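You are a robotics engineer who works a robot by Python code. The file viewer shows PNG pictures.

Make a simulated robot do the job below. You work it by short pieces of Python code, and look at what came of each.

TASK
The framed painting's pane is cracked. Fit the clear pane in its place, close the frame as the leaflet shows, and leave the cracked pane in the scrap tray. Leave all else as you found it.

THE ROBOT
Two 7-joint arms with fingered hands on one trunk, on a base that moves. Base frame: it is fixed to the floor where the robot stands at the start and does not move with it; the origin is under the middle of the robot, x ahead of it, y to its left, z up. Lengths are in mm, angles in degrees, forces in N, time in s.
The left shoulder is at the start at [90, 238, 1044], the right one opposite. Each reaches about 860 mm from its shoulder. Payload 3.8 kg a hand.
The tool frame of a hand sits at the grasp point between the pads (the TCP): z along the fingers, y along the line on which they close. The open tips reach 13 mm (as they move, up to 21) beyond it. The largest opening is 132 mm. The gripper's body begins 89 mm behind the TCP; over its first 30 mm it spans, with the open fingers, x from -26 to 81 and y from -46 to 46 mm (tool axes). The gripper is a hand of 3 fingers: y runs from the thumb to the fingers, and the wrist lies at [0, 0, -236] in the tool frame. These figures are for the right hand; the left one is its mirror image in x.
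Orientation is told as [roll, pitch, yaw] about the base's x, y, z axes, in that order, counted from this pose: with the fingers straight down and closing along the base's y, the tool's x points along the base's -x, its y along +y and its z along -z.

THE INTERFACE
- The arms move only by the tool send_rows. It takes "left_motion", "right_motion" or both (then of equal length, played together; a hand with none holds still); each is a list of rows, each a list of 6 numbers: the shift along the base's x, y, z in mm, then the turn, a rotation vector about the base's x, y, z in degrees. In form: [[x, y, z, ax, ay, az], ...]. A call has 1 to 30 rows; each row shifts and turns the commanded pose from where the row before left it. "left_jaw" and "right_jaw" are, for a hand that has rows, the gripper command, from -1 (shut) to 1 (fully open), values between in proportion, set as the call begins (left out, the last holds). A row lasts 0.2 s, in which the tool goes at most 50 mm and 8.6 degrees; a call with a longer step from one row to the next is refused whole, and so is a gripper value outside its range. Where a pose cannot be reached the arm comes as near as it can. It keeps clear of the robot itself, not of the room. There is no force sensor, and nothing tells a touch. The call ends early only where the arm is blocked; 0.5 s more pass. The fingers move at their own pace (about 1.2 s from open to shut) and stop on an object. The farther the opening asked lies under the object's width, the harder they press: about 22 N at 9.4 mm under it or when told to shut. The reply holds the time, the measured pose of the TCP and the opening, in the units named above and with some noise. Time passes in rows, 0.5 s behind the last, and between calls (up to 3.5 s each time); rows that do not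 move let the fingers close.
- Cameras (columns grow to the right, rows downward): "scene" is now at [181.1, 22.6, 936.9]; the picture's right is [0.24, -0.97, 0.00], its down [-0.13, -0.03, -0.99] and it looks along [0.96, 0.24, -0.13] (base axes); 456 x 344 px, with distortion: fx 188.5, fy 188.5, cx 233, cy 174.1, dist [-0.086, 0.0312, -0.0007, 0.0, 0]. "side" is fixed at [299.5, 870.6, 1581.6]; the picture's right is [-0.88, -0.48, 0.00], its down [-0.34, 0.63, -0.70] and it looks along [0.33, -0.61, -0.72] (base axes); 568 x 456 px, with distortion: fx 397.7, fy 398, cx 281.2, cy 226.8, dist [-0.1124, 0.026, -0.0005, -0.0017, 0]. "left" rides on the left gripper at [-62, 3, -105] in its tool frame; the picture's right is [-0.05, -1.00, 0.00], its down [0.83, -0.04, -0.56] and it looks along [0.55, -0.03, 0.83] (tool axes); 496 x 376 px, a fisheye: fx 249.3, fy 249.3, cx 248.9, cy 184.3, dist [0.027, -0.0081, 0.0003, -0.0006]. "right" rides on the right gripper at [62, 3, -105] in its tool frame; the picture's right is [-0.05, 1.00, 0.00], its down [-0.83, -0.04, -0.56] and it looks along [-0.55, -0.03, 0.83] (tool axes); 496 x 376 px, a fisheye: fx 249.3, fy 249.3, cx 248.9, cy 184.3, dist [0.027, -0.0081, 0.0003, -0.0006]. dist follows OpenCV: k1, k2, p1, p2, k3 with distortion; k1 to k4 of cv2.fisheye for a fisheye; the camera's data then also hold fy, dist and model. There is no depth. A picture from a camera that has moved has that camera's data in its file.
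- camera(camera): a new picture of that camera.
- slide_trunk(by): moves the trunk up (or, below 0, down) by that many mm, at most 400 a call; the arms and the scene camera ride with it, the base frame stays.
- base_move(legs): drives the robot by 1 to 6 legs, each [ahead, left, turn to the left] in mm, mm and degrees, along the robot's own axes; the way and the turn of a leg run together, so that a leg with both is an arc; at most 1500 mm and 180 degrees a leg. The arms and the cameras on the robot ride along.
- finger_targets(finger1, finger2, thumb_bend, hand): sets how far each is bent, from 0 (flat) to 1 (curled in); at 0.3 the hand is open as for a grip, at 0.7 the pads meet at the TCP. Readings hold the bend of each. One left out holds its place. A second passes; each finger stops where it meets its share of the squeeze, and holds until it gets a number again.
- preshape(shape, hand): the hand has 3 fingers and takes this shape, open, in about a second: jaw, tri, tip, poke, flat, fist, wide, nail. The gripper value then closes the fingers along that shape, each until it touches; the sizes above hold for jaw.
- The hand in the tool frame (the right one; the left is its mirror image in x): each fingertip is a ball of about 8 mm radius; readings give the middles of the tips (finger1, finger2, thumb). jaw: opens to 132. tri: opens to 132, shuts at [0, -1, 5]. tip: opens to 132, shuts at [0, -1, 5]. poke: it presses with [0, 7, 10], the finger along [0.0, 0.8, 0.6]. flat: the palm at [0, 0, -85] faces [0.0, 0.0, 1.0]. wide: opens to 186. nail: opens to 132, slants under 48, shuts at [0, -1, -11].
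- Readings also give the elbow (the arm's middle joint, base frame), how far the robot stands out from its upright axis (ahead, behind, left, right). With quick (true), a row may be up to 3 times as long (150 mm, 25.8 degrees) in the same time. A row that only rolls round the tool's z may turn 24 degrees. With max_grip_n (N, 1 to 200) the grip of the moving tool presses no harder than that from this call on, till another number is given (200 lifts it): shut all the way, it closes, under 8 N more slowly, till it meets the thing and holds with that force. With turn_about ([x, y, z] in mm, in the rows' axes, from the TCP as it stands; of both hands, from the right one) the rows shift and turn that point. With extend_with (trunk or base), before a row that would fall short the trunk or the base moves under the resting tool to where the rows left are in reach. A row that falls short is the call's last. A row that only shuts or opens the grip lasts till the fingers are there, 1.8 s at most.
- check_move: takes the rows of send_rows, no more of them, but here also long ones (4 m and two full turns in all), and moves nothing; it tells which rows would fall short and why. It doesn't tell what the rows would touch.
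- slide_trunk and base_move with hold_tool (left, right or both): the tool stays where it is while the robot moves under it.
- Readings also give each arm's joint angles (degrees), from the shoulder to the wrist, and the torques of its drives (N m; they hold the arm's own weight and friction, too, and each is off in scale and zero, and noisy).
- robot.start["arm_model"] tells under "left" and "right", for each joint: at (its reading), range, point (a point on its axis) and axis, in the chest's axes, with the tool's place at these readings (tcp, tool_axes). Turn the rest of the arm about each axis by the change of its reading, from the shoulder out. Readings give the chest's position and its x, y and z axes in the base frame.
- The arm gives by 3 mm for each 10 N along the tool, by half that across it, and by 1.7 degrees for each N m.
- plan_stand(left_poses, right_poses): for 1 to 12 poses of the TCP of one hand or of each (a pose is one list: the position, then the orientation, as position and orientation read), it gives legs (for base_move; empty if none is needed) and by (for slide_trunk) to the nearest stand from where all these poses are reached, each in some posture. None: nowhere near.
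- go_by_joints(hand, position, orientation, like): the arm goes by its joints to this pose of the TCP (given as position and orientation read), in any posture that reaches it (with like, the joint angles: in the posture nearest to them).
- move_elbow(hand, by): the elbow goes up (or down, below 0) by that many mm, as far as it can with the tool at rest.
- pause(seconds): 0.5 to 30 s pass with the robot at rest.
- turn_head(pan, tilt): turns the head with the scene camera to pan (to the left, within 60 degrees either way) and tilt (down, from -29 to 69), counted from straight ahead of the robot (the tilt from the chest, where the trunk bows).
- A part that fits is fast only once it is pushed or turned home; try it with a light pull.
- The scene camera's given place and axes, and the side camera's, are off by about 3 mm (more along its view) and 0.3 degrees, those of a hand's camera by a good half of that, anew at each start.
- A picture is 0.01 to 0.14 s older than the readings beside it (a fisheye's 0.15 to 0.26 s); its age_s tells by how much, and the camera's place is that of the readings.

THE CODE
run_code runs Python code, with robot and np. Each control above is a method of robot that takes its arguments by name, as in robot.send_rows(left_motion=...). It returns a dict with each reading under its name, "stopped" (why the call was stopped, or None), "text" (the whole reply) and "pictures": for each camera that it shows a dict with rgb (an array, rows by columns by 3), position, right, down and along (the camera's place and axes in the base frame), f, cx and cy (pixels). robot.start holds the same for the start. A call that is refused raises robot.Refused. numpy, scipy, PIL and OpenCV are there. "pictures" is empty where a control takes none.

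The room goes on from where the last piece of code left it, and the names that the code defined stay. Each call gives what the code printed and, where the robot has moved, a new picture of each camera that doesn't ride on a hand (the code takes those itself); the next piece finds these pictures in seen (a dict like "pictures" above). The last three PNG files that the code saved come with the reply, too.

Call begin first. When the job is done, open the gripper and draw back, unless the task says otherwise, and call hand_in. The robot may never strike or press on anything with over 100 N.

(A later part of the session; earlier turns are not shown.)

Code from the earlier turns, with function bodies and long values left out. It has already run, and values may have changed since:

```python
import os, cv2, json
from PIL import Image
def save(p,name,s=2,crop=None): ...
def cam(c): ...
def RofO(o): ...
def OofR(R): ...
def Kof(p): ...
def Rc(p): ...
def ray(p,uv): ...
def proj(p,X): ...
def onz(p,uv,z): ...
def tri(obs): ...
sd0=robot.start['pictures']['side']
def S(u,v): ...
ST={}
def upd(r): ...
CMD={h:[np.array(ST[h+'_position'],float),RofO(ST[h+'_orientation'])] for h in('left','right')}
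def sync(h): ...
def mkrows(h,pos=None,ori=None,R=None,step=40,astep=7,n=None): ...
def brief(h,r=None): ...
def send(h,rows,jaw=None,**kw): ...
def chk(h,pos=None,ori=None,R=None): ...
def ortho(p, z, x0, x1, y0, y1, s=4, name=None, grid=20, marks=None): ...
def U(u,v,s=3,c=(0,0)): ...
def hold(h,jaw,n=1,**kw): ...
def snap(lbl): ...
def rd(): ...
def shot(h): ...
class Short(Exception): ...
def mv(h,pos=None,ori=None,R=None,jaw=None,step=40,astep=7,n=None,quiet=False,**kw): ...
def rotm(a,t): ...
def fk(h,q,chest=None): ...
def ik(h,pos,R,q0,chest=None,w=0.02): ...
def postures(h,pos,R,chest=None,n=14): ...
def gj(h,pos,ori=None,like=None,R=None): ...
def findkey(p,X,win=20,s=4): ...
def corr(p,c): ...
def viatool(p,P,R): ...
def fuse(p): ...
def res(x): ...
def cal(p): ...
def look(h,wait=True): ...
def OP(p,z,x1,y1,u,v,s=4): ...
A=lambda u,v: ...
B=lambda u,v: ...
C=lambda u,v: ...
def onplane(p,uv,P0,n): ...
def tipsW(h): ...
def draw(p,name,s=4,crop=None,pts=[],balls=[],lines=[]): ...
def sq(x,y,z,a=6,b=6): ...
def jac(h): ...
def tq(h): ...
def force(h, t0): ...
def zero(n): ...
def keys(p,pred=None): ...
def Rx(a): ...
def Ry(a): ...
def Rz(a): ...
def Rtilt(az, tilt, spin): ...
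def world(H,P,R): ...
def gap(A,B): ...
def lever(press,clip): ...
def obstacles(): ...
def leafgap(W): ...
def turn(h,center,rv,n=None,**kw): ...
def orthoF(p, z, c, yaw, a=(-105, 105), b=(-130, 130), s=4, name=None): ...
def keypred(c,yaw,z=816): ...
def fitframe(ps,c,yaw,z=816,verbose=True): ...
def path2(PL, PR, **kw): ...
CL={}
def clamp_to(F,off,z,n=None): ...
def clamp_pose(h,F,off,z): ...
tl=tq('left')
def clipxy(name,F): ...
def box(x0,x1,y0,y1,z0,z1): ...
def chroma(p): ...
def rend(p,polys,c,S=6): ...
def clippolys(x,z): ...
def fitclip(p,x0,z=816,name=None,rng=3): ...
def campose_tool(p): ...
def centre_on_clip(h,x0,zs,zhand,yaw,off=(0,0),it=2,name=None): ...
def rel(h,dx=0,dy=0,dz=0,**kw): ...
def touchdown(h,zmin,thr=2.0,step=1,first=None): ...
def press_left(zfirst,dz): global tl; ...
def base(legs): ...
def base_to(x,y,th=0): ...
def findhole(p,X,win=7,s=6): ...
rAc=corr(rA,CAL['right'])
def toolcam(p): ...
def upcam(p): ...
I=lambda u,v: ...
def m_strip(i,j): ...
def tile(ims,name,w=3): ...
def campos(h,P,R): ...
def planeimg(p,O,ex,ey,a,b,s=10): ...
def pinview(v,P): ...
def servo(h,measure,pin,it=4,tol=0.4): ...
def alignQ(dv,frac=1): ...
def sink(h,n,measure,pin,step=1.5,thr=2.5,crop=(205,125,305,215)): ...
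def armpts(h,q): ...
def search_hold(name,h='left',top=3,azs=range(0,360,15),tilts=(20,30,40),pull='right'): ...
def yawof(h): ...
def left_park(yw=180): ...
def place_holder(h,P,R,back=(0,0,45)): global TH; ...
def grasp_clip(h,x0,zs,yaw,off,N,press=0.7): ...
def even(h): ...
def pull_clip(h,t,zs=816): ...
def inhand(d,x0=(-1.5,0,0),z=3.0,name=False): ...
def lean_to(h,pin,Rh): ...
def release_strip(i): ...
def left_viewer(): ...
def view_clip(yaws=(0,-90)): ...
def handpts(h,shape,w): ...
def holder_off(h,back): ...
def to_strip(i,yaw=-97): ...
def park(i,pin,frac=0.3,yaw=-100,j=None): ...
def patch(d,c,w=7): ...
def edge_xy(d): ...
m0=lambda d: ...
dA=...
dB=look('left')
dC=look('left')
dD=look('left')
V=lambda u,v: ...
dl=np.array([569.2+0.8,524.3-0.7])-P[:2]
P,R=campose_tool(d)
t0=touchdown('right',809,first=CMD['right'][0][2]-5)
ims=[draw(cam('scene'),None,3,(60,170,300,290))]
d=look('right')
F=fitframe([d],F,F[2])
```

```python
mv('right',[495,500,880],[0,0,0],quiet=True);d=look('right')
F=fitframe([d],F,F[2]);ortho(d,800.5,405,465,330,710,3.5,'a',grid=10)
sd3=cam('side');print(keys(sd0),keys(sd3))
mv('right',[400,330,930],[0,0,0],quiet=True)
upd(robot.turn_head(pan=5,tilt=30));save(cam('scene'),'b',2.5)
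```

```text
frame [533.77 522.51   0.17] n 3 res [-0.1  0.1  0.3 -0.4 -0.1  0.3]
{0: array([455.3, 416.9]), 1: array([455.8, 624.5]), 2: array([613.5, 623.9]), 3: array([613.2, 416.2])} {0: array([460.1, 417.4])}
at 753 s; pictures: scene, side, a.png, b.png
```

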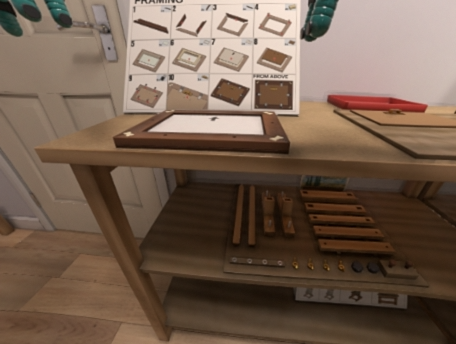

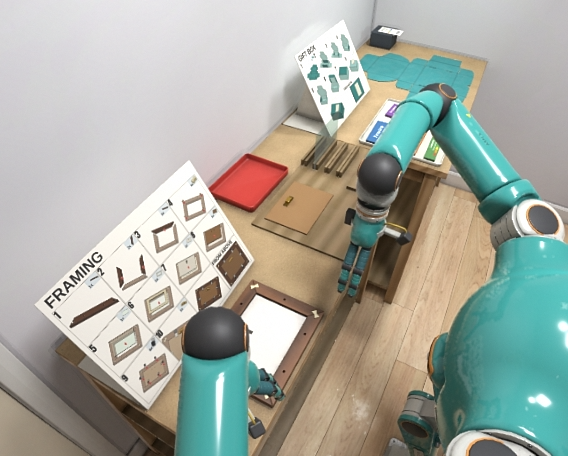

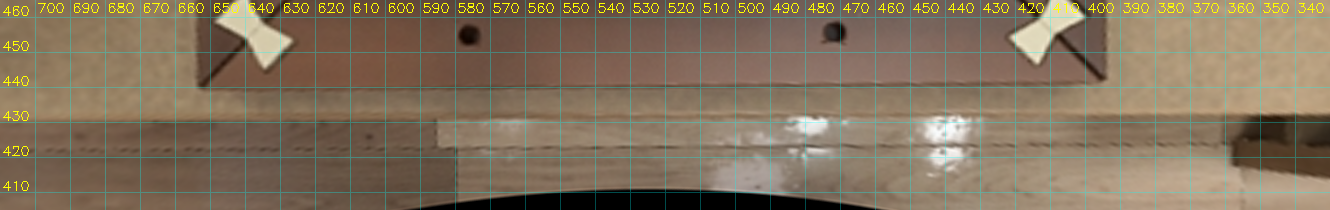

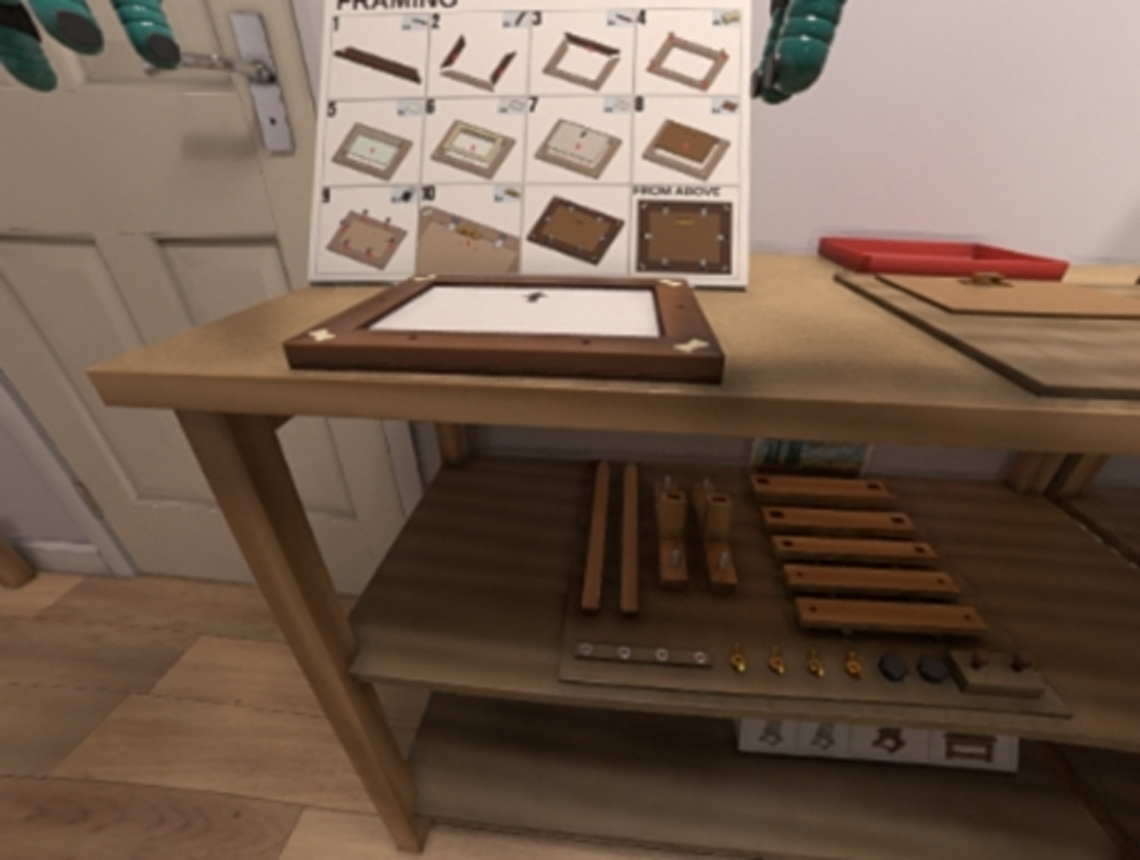

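```python
upd(robot.turn_head(pan=0,tilt=12))
upd(robot.preshape(shape='jaw',hand='right'))
mv('right',[520,330,930],[0,0,60],quiet=True);mv('left',[520,640,930],[0,0,120],quiet=True)
base_to(-130,521)
def Rh(az,el,up):
    # fingers point toward azimuth az, elevation el; up=+1: the two fingers on top, -1: the thumb on top
    z=np.array([np.cos(np.radians(el))*np.cos(np.radians(az)),np.cos(np.radians(el))*np.sin(np.radians(az)),np.sin(np.radians(el))])
    s=np.array([-np.sin(np.radians(az)),np.cos(np.radians(az)),0]);u=np.cross(z,s)
    y=up*u;return np.c_[np.cross(y,z),y,z]
Rhor=Rh
print(Rhor(0,0,-1))
for h,az,el,up,P in(('left',0,15,-1,[430,521,825]),('left',-30,15,-1,[430,521,825]),('left',0,15,1,[430,521,825]),('right',0,0,-1,[365,521,825]),('right',0,-15,-1,[480,521,845]),('right',0,-15,1,[480,521,845])):
    print(h,az,el,up,'cam',campos(h,P,Rhor(az,el,up)));postures(h,P,Rhor(az,el,up),n=8)
```

```text
[-134.3, 521.9, -0.1] None []
[[ 0. -0.  1.]
 [-1.  0.  0.]
 [-0. -1.  0.]]
left 0 15 -1 cam [330.26 581.87 794.98]
left [ 46.48  13.53 -47.78  99.8  -81.18 -61.03 -94.71] margin 37 elbow [ 56.69 780.69 733.18]
left [ 51.11  17.56 -53.52 100.01 103.24  67.74  86.72] margin 41 elbow [ 83.35 795.01 745.68]
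left [ 40.95   7.52 -40.7   99.53  92.65  52.11  84.24] margin 31 elbow [ 22.58 756.74 721.98]
left [ 36.76   1.92 -35.02  99.3  -93.16 -44.49 -95.69] margin 25 elbow [ -4.39 732.61 717.53]
left -30 15 -1 cam [374.06 623.58 794.98]
left [ 43.84  30.79 -42.02 107.06 -79.94 -28.03 -74.82] margin 37 elbow [ 57.85 877.84 756.61]
left [ 56.48  41.22 -59.77 107.6  105.95  45.24 111.74] margin 36 elbow [119.43 908.63 807.16]
left [ 30.81   6.66 -18.21 106.29  82.29  -1.77 102.71] margin 30 elbow [-28.49 772.29 713.26]
left 0 15 1 cam [328.62 460.13 801.13]
left [ 35.43  -0.11 -33.15  99.21  84.59  41.89 -95.37] margin 23 elbow [-13.17 723.56 717.11]
left [ 47.84  14.78 -49.47  99.84 -79.84 -63.05  85.67] margin 38 elbow [ 64.67 785.32 736.59]
left [ 36.89   2.1  -35.2   99.29 -92.98 -44.73  84.31] margin 25 elbow [ -3.55 733.39 717.61]
right 0 0 -1 cam [260.18 458.56 822.52]
right [  41.76   12.5   -52.48  117.68  -64.56  -72.41 -116.51] margin 26 elbow [ 26.53 258.58 723.91]
right [ 36.08   7.46 -47.72 117.43 112.58  64.78  59.85] margin 27 elbow [ -8.46 278.7  715.82]
right 0 -15 -1 cam [378.11 458.56 869.73]
right [  68.81   21.38  -48.6   109.09  -25.76  -85.49 -115.53] margin 30 elbow [173.48 249.56 807.57]
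right [ 67.35  19.94 -46.82 109.   153.02  84.48  62.43] margin 11 elbow [166.56 254.49 800.53]
right [ 53.58   1.12 -29.09 108.27 141.57  70.52  40.55] margin 22 elbow [ 84.15 329.69 748.81]
right [ 85.93  32.44 -68.51 109.69 -12.39 -92.97 -94.27] margin 22 elbow [234.47 222.55 894.16]
right 0 -15 1 cam [379.39 583.44 874.53]
right [ 57.74   8.08 -34.76 108.52 -34.96 -75.8   47.88] margin 31 elbow [112.62 300.03 760.3 ]
right [ 79.08  29.06 -60.63 109.49 -17.6  -90.78  77.6 ] margin 24 elbow [214.02 228.02 859.11]
right [ 132.03   28.31 -120.75  109.41 -159.03   88.85  -42.99] margin 5 elbow [ 273.62  310.8  1117.69]
at 761 s; pictures: scene, side
```

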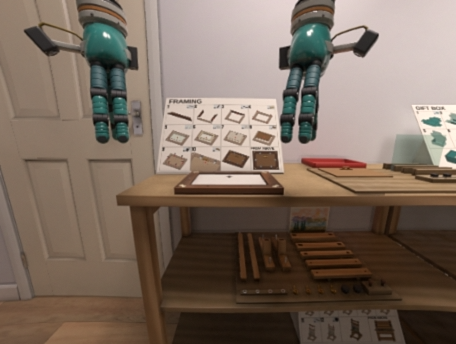

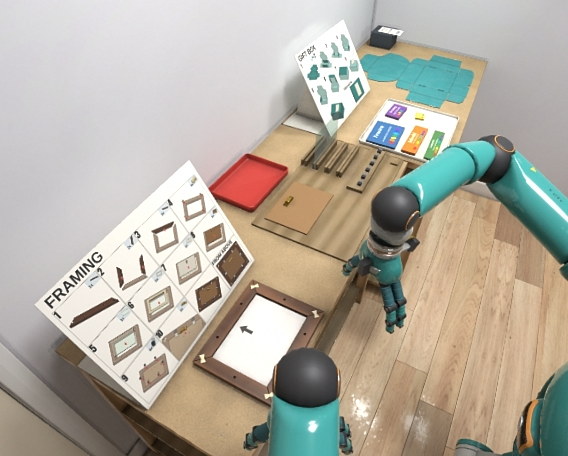

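```python
def debias(h,n=4):
    errs=[]
    p0=CMD[h][0].copy()
    for dv in([6,6,6],[-6,6,-6],[-6,-6,6],[6,-6,-6])[:n]:
        mv(h,p0+dv,quiet=True);errs.append((np.array(ST[h+'_position'])+fk(h,ST[h+'_joint angles'])[0]*0)-CMD[h][0])
    b=np.mean(errs,0);CMD[h][0]=CMD[h][0]+b;print(h,'bias',b)
def clamp_start(F0):
    for h in('left','right'):
        P,R=clamp_pose(h,F0,10,880);mv(h,P,R=R,jaw=0.5,quiet=True,astep=8);debias(h);mv(h,P,quiet=True)
    CL.update(F=np.array(F0,float),off=10,z=880)
    clamp_to(F0,10,830,n=3);clamp_to(F0,8,817,n=3)
    global tl,t0
    clamp_to(F0,4,817,n=1);tl=tq('left');t0=tq('right')
    for off in(1,-1,-2,-3,-4):
        clamp_to(F0,off,817);fl,fr=force('left',tl),force('right',t0);print(off,ST['left_position'],ST['right_position'],fl,fr)
        if fr[1]-fl[1]>7: break
    return off
def clamp_end():
    clamp_to(CL['F'],8,817);clamp_to(CL['F'],8,880,n=4)
send('right',zero(1),0.5,max_grip_n=200);send('left',zero(1),0.5,max_grip_n=200)
off=clamp_start([533.5,522,0.1])
clamp_to([508.5,521.5,0],off,817,n=8)
clamp_end()
mv('right',[490,500,930],[0,20,0],quiet=True,jaw=1) if False else None
dl=look('left');dr=look('right');F=fitframe([dl,dr],[508.5,521.5],0)
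Image.fromarray(np.hstack([orthoF(dl,816,F,0,s=3),orthoF(dr,816,F,0,s=3)])).save('a.png')
```

```text
left bias [-0.   -0.87 -0.5 ]
right bias [-0.1   0.67  0.75]
1 [533.1, 655.6, 816.7] [535.5, 387.5, 816.0] [-0.83 -0.04  1.34] [-0.27 -0.02  0.46]
-1 [534.0, 654.2, 815.8] [535.0, 389.4, 816.3] [-0.25 -0.98  0.76] [-0.42 -0.07  0.61]
-2 [533.4, 652.9, 816.6] [535.1, 390.5, 816.5] [-0.8  -1.95  0.96] [-1.19  0.87  1.52]
-3 [533.4, 652.4, 816.7] [535.3, 390.7, 816.4] [-0.31 -3.63  1.39] [-0.93  2.28  0.93]
-4 [533.6, 651.7, 816.0] [535.5, 390.9, 816.3] [-0.7  -4.29  1.13] [-0.31  3.92  0.4 ]
frame [509.25 520.55   0.59] n 4 res [-0.2 -1.2 -0.8  0.1  0.9 -0.1  0.1  1.2]
at 786 s; pictures: scene, side, a.png
```

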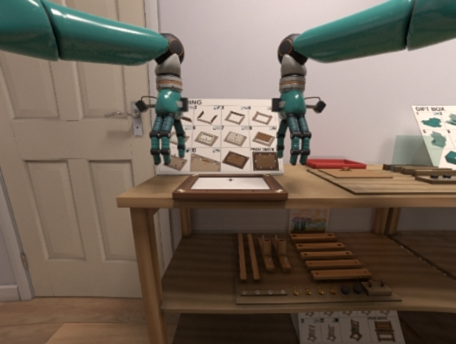

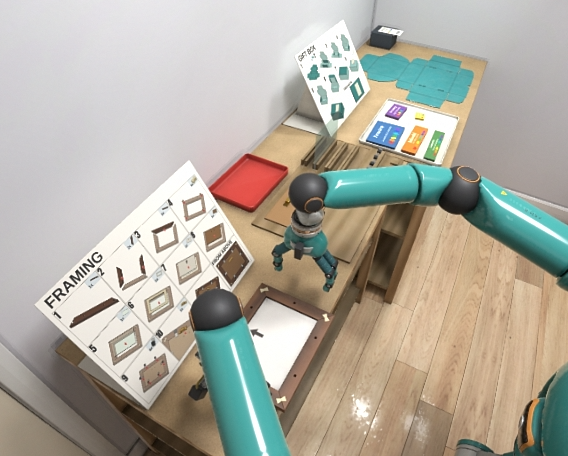

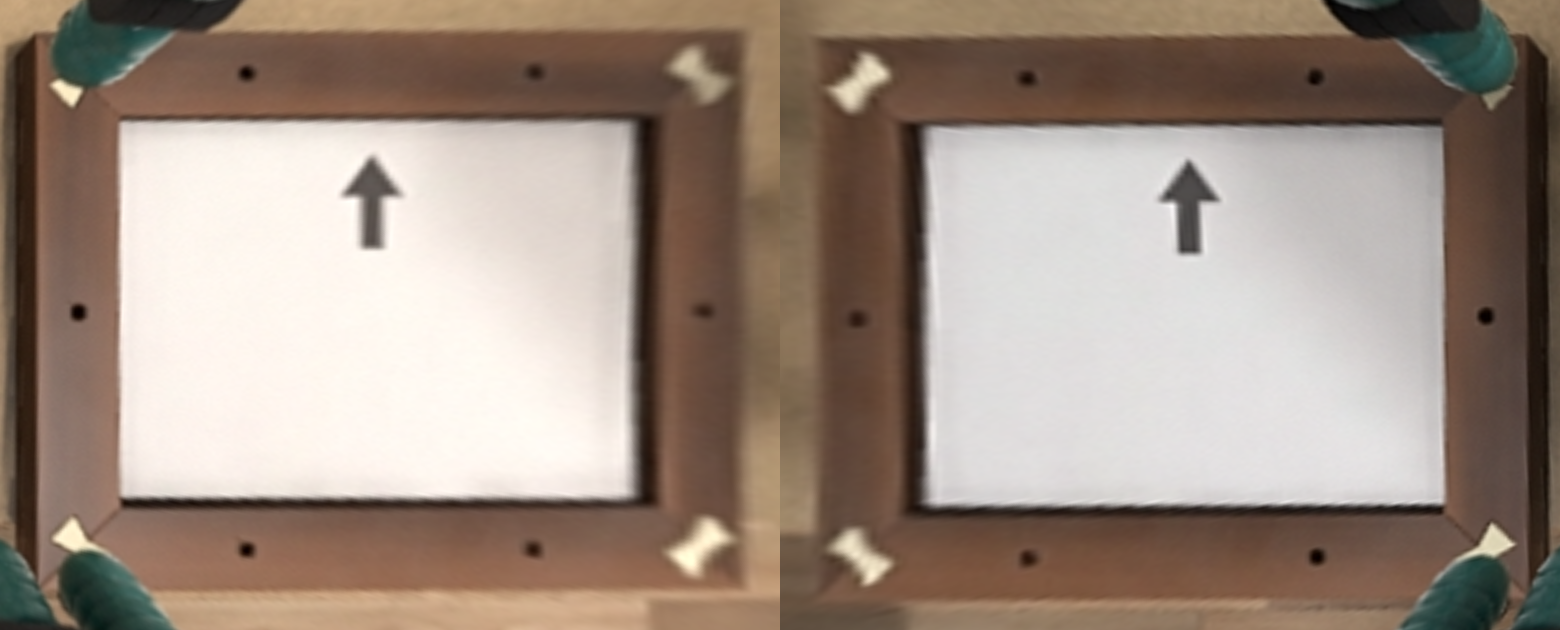

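```python
mv('right',[480,330,930],quiet=True)
mv('left',[400,680,920],[0,0,90],quiet=True)
RP=Rhor(-10,15,-1)
chk('left',[350,640,880],R=Rhor(-10,-30,-1))
mv('left',[350,640,880],R=Rhor(-10,-30,-1));print(ST['left_joint angles'],ST['left_elbow'])
chk('left',[350,600,830],R=RP)
```

```text
left hand would fall short: row 8, 9 (row 8: joint 4 at its end (1 is at the shoulder); short by 7.0 mm and 6.0 degrees; another posture of the arm reaches the last pose; with extend_with the robot looks for a place from which the rows are in reach)
left fingertips at the last pose, as now bent (base frame): [[327.0, 656.0, 829.0], [323.0, 633.0, 828.0], [382.0, 635.0, 930.0]]
!! None ['left hand out of reach, approached as far as the arm can: row 8 (row 8: joint 4 at its end (1 is at the shoulder); short by 7.0 mm and 6.0 degrees)']
left pos [361.0, 648.3, 889.6] ori [-47.6, 0.8, 81.9] w 98.6 err [0. 0. 0.] stop None
Traceback (most recent call last):
  File "code94", line 6, in <module>
    mv('left',[350,640,880],R=Rhor(-10,-30,-1));print(ST['left_joint angles'],ST['left_elbow'])
    ~~^^^^^^^^^^^^^^^^^^^^^^^^^^^^^^^^^^^^^^^^^
  File "code15", line 9, in mv
    print('!!',r['stopped'],[l for l in r['text'].split('\n') if 'short' in l or 'block' in l or 'stop' in l]); sync(h); brief(h); raise Short()
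                                                                                                                                   ^^^^^^^^^^^^^
Short
at 790 s; pictures: scene, side
```

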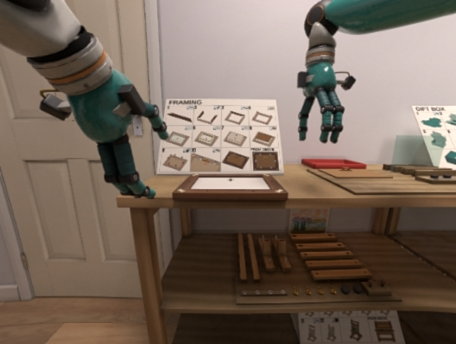

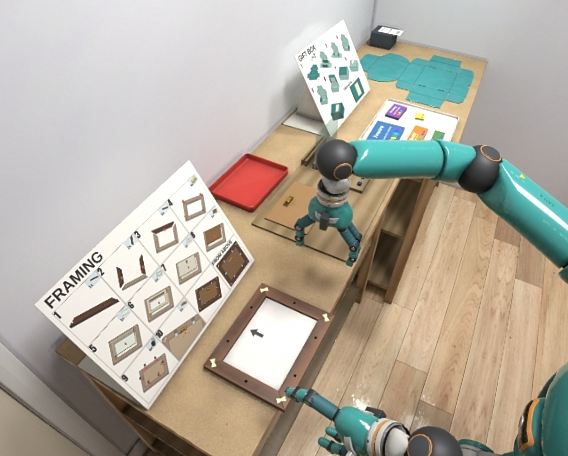

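```python
base_to(-205,521)
q,e,m=ik('left',np.array([280,620,850.]),RP,np.array([50,25,-50,105,100,55,95.]));print(q,e,m)
gj('left',[280,620,850],R=RP,like=q)
print(ST['left_elbow'])
upd(robot.finger_targets(finger1=0.95,finger2=0.95,thumb_bend=0.2,hand='left'))
for i in range(3):
    rd();rd();print(ST['left_bend'],ST['left_fingertips'])
mv('right',[330,470,880],[0,-40,90],quiet=True,jaw=1) if False else None
save(cam('scene'),'a',3)
```

```text
[-206.6, 518.8, 0.2] None []
[ 20.8   25.79 -34.7  127.08  99.47  37.83  84.3 ] 0.004882616149557267 16.917218514779975
Traceback (most recent call last):
  File "code95", line 4, in <module>
    gj('left',[280,620,850],R=RP,like=q)
    ~~^^^^^^^^^^^^^^^^^^^^^^^^^^^^^^^^^^
  File "code16", line 6, in gj
    r=upd(robot.go_by_joints(**a))
          ~~~~~~~~~~~~~~~~~~^^^^^
Refused: it found no way there; nothing moved
at 791 s; pictures: scene, side
```

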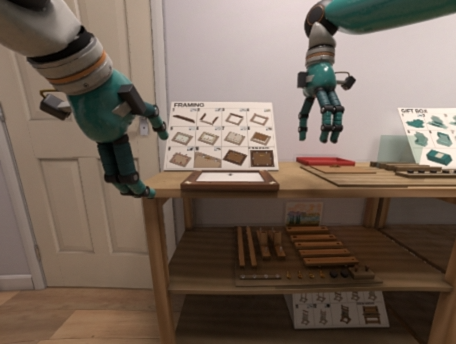

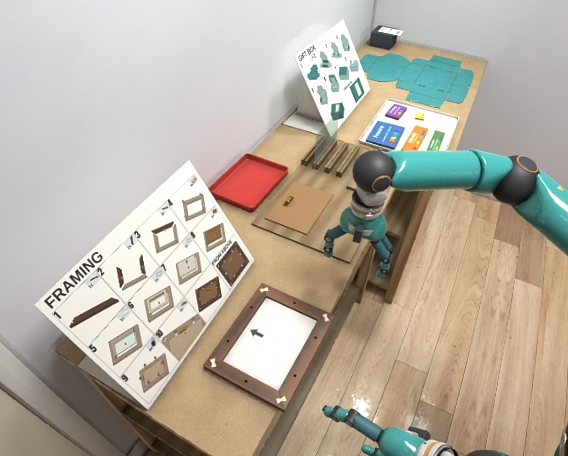

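```python
print(ST['left_joint angles'],ST['left_elbow'],ST['left_position'])
mv('left',[350,660,900]);print(ST['left_joint angles'],ST['left_elbow'])
r=upd(robot.move_elbow(hand='left',by=-300));print(ST['left_joint angles'],ST['left_elbow'],ST['left_position'],r['text'].split('\n')[-1])
chk('left',[330,640,860],R=Rhor(-10,-15,-1))
```

```text
[77.7, 58.7, -39.9, 144.0, 37.3, -101.3, -105.7] [119.5, 955.0, 949.1] [291.8, 647.4, 889.8]
left pos [347.8, 657.8, 899.8] ori [-47.6, 0.8, 81.9] w 98.6 err [-2.2 -2.2 -0.2] stop None
[79.1, 60.8, -38.0, 133.4, 40.0, -92.8, -112.8] [121.0, 964.1, 961.9]
[62.4, 18.0, -5.2, 132.5, 10.7, -115.0, -158.2] [85.4, 795.8, 795.4] [349.1, 657.7, 898.9] head pan, tilt: [-0.1, 12.1]
every row is in reach
left fingertips at the last pose, as now bent (base frame): [[321.0, 654.0, 803.0], [317.0, 630.0, 802.0], [347.0, 637.0, 916.0]]
at 794 s; pictures: scene, side
```

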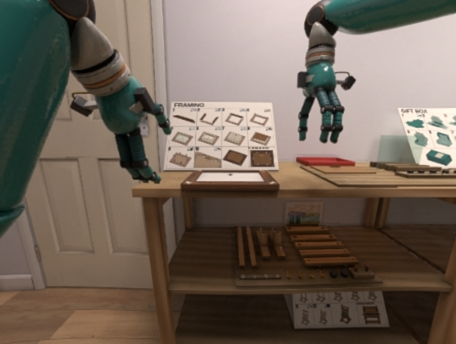

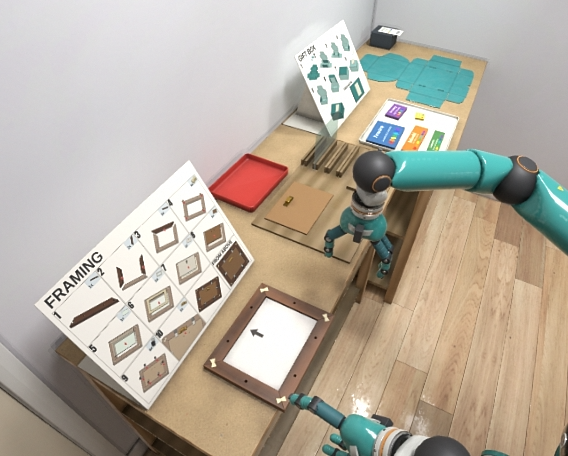

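```python
mv('left',[330,640,860],R=Rhor(-10,-15,-1));print(ST['left_joint angles'])
mv('left',[320,560,840],R=RP);print(ST['left_joint angles'],ST['left_elbow'])
upd(robot.finger_targets(finger1=0.95,finger2=0.95,thumb_bend=0.2,hand='left'))
for i in range(3):
    upd(robot.pause(seconds=1.0));print(ST['left_bend'],ST['left_fingertips'])
chk('right',[340,400,900],[0,0,90])
save(cam('scene'),'a',3)
```

```text
left pos [327.9, 640.0, 859.6] ori [-75.0, -0.2, 80.2] w 98.6 err [-2.1  0.  -0.4] stop None
[36.4, 26.0, -22.5, 139.2, -14.0, -69.8, -145.2]
left pos [318.1, 560.4, 838.0] ori [-104.9, 0.0, 79.9] w 98.6 err [-1.9  0.4 -2. ] stop None
[20.5, 1.4, -25.4, 115.2, -90.7, -19.1, -99.4] [-161.3, 750.7, 717.2]
[0.92, 0.92, 0.21] [[-11.5, -20.0, -28.2], [12.2, -19.6, -30.1], [0.6, -85.5, -1.1]]
[0.95, 0.95, 0.18] [[-12.2, -21.2, -35.2], [11.8, -20.6, -34.4], [0.4, -85.0, -1.0]]
[0.95, 0.95, 0.18] [[-12.2, -21.2, -35.2], [11.8, -20.6, -34.4], [0.4, -85.0, -1.0]]
every row is in reach
right fingertips at the last pose, as now bent (base frame): [[281.0, 388.0, 895.0], [280.0, 412.0, 895.0], [397.0, 400.0, 896.0]]
at 801 s; pictures: scene, side, a.png
```

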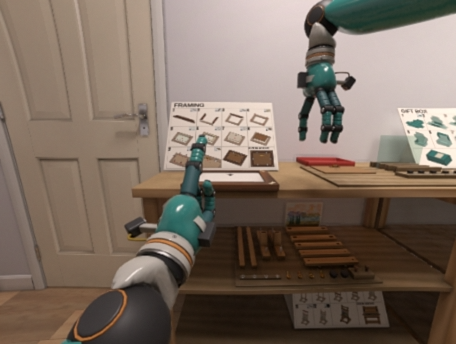

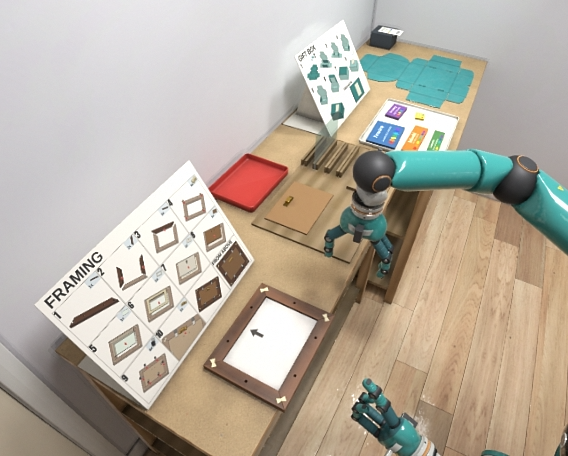

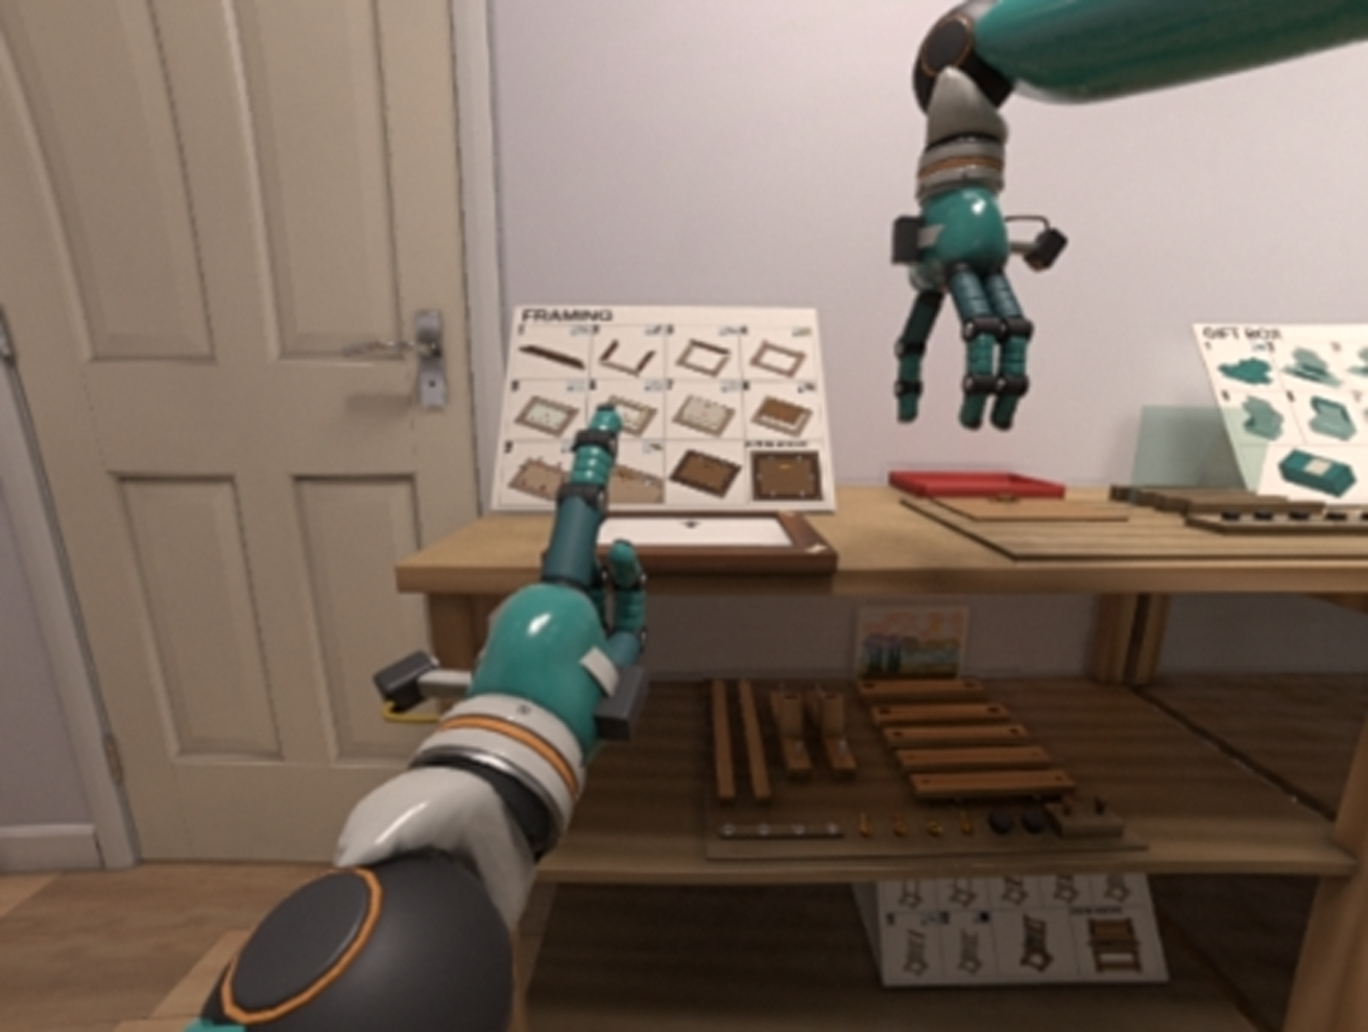

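```python
ims=[]
for b in(0.82,0.74):
    upd(robot.finger_targets(finger1=b,finger2=b,thumb_bend=0.3,hand='left'));upd(robot.pause(seconds=1.5))
    d=look('left');print(b,ST['left_bend'],ST['left_fingertips'])
    tc=toolcam(d);im,us,vs=planeimg(tc,[-21,0,0],[0,0,1],[0,-1,0],(-90,20),(-60,30),6);im=im.copy()
    for a in range(-80,21,20): cv2.line(im,((a+90)*6,0),((a+90)*6,540),(255,0,255) if a==0 else (0,255,255),1)
    for bb in range(-60,31,20): cv2.line(im,(0,(30-bb)*6),(660,(30-bb)*6),(255,0,255) if bb==0 else (0,255,255),1)
    ims.append(im)
tile(ims,'a',2);save(d,'b',2)
```

```text
0.82 [0.82, 0.82, 0.25] [[-11.9, -11.3, -12.1], [11.7, -10.7, -11.9], [0.2, -75.8, 3.7]]
0.74 [0.74, 0.74, 0.31] [[-12.3, 0.7, -0.1], [11.9, 1.2, 0.6], [0.4, -77.7, 3.0]]
at 808 s; pictures: scene, side, a.png, b.png
```

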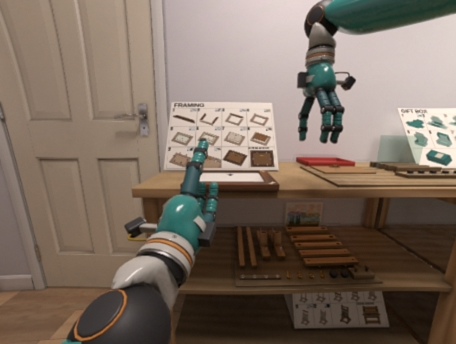

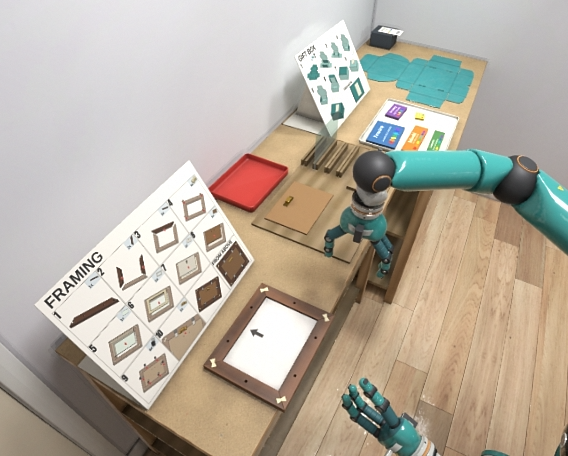

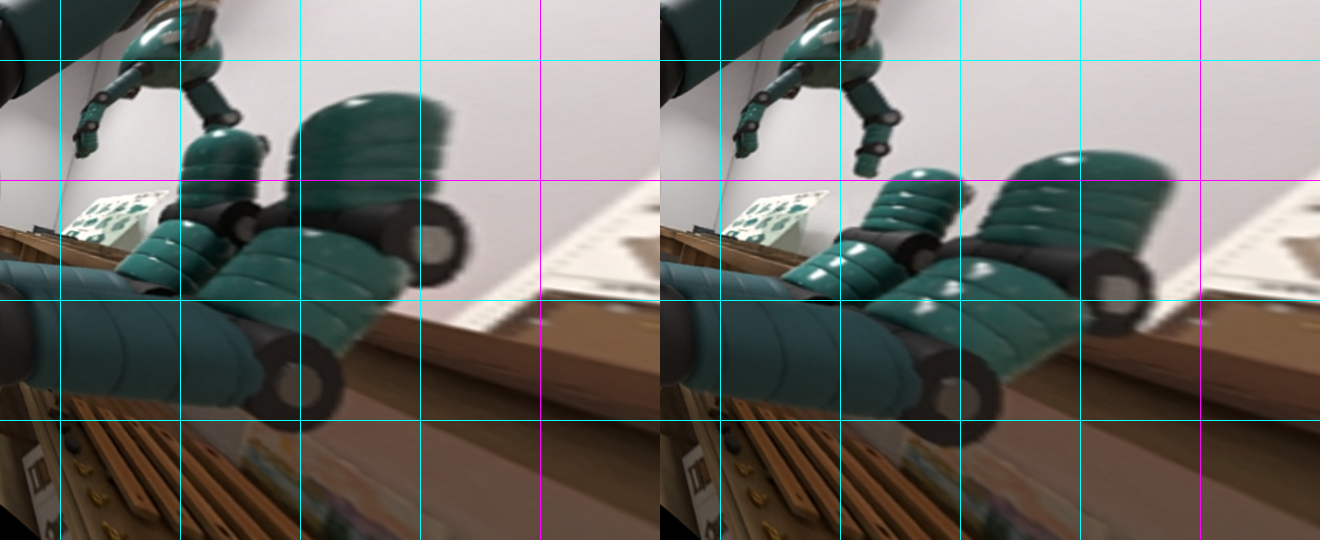

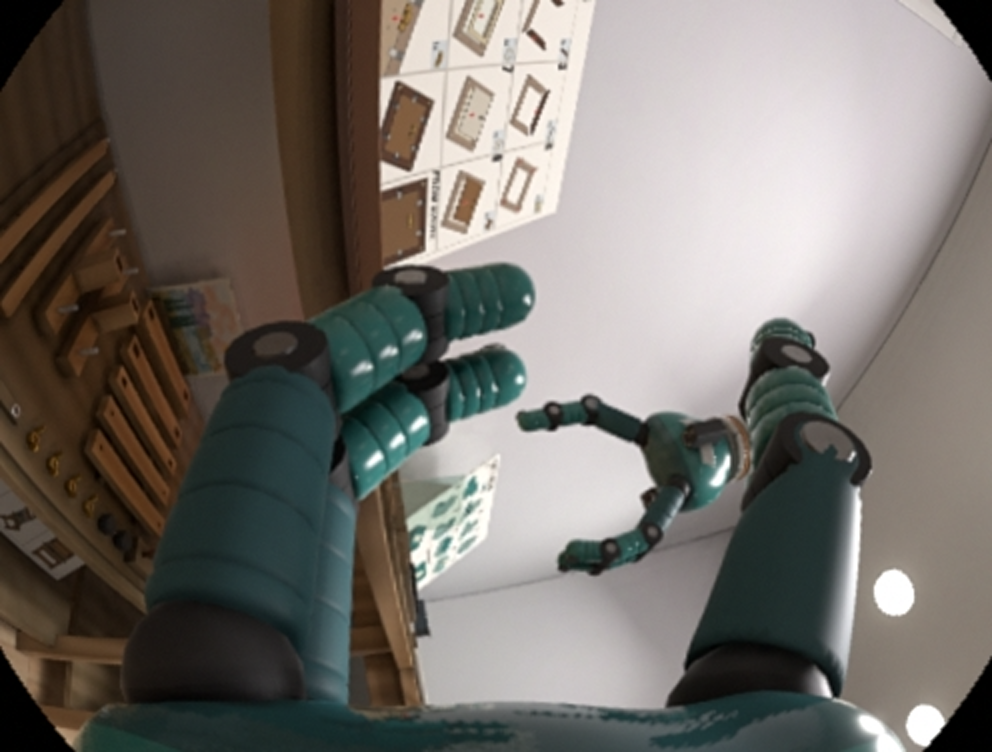

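```python
upd(robot.finger_targets(finger1=0.82,finger2=0.82,thumb_bend=0.3,hand='left'));upd(robot.pause(seconds=1.0))
RP=Rhor(0,10,-1);TIP=np.array([0,-11,-12.])
def push_to(x,y,z,**kw):
    kw.setdefault('quiet',True);mv('left',np.array([x,y,z])-RP@TIP,R=RP,**kw)
def ptip(): return tipsW('left')[:2].mean(0)
push_to(360,521,770);debias('left');push_to(360,521,770)
mv('right',[440,330,900],R=Rtilt(-90,40,90),jaw=1,quiet=True);mv('right',[450,360,852],quiet=True)
push_to(419.5,521,782,step=15);print(ptip(),ST['left_joint angles'])
d=look('right');dl=look('left',False)
draw(d,'a',2.5);draw(dl,'b',2.5,balls=tipsW('left'));
```

```text
left bias [-0.73 -0.53 -1.15]
[419.81 521.98 782.36] [42.3, -5.3, -21.5, 82.5, -101.6, -34.1, -85.7]
at 820 s; pictures: scene, side, a.png, b.png
```

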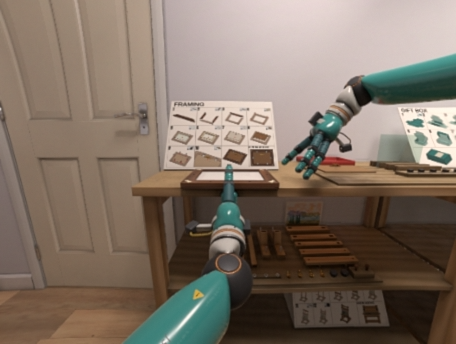

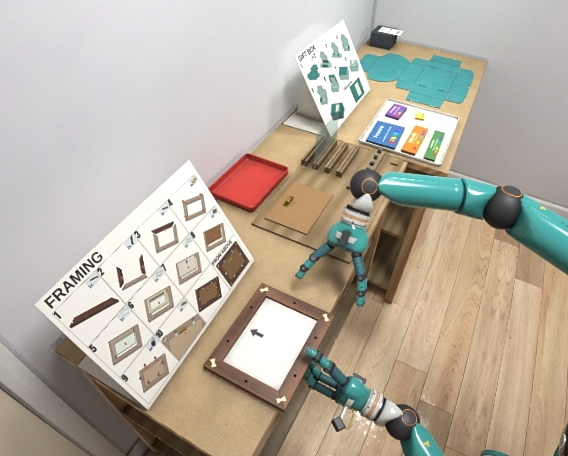

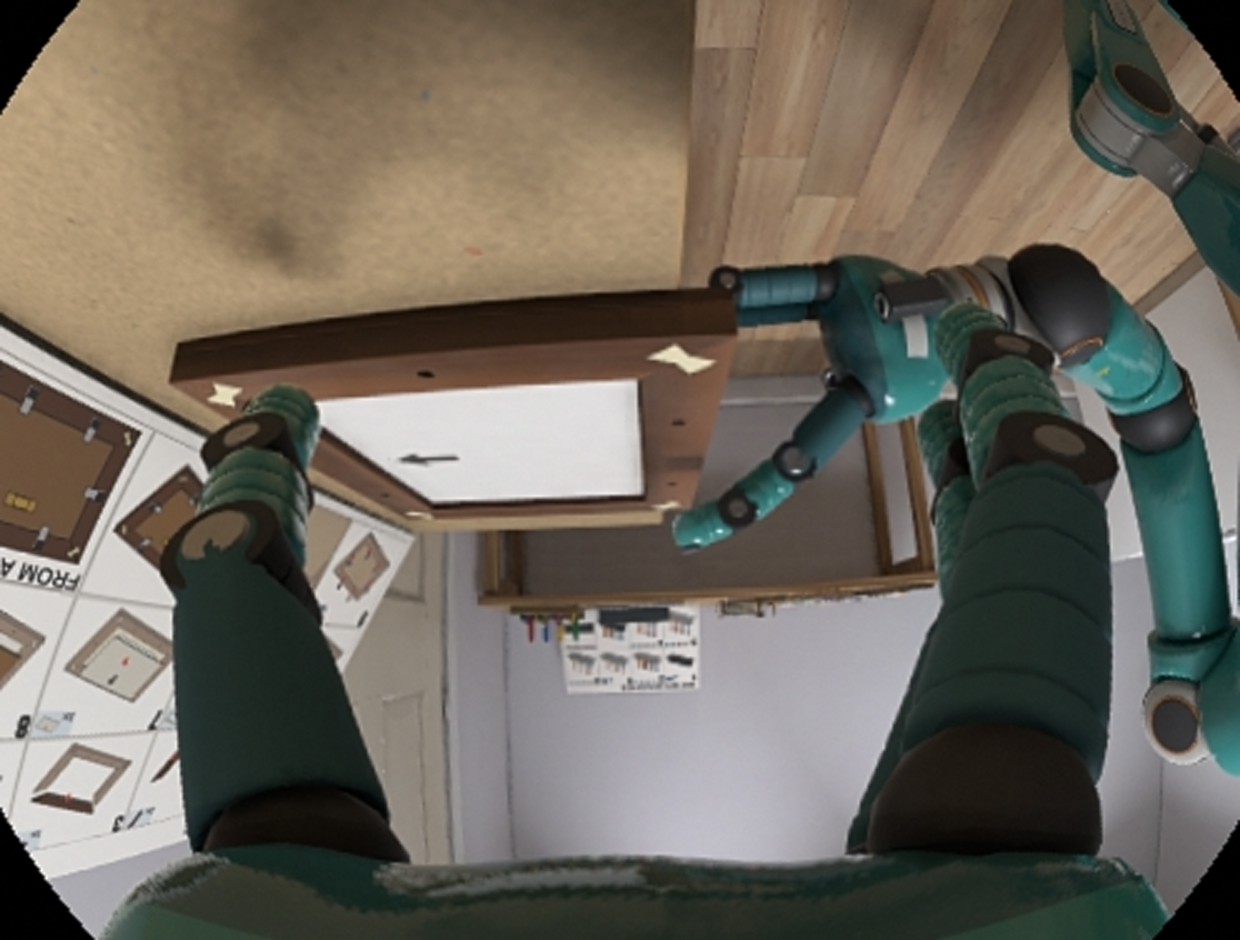

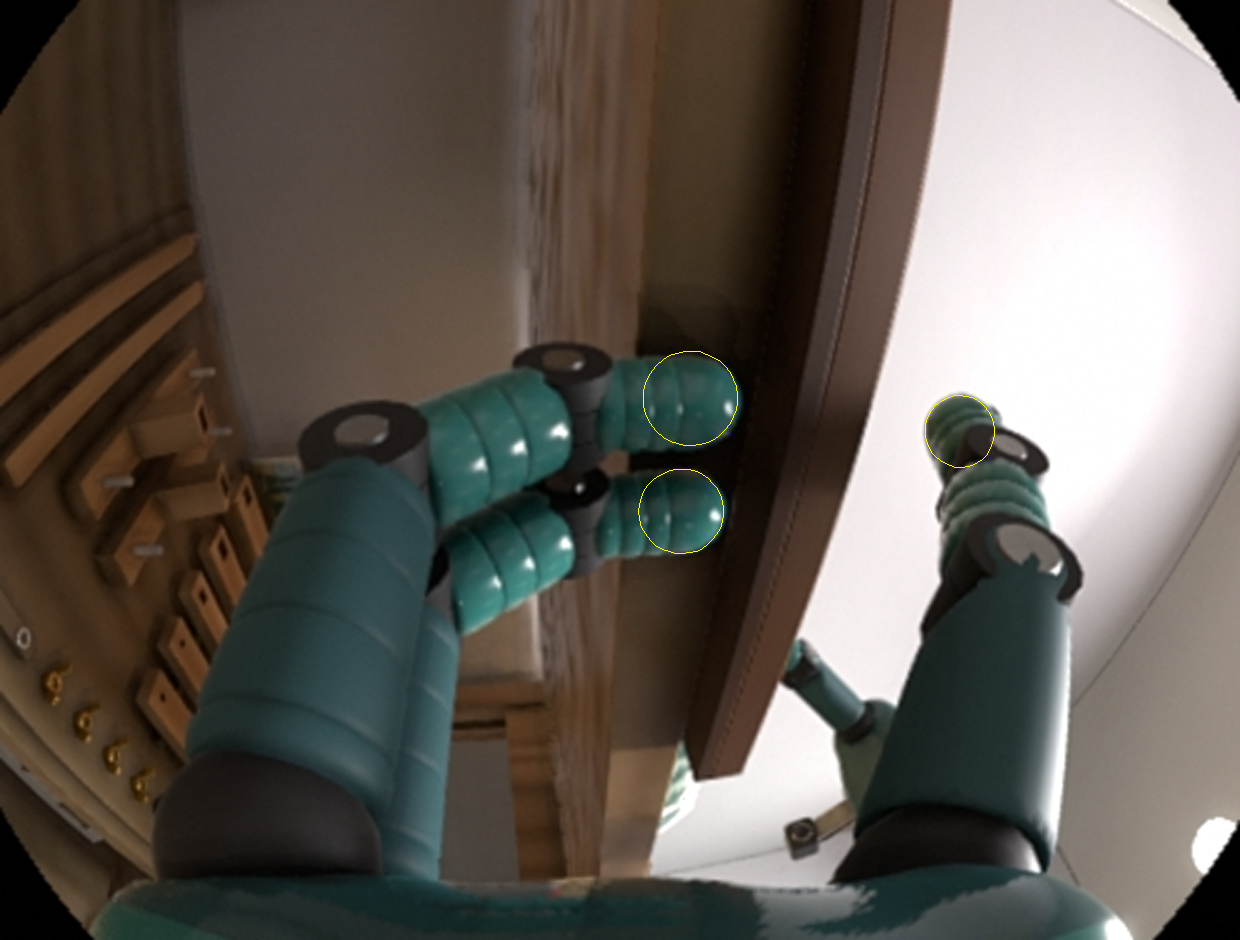

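```python
c=(215,100,315,165);ims=[draw(d,None,6,c)[::-1,::-1]];tl=tq('left')
for z in(792,795,797,799):
    push_to(420.5,521,z,step=3);d=look('right');ims.append(draw(d,None,6,c)[::-1,::-1]);print(z,ptip(),force('left',tl))
upd(robot.pause(seconds=5));d=look('right');ims.append(draw(d,None,6,c)[::-1,::-1])
tile(ims,'a',2);draw(d,'b',2.5);
```

```text
792 [419.26 521.48 792.05] [ 4.25 -0.89  0.39]
795 [420.02 523.68 797.58] [ 3.76 -0.96  1.11]
797 [419.14 523.23 798.31] [ 3.63 -1.11  0.96]
799 [420.01 522.43 799.84] [ 3.66 -0.7   1.16]
at 831 s; pictures: scene, side, a.png, b.png
```

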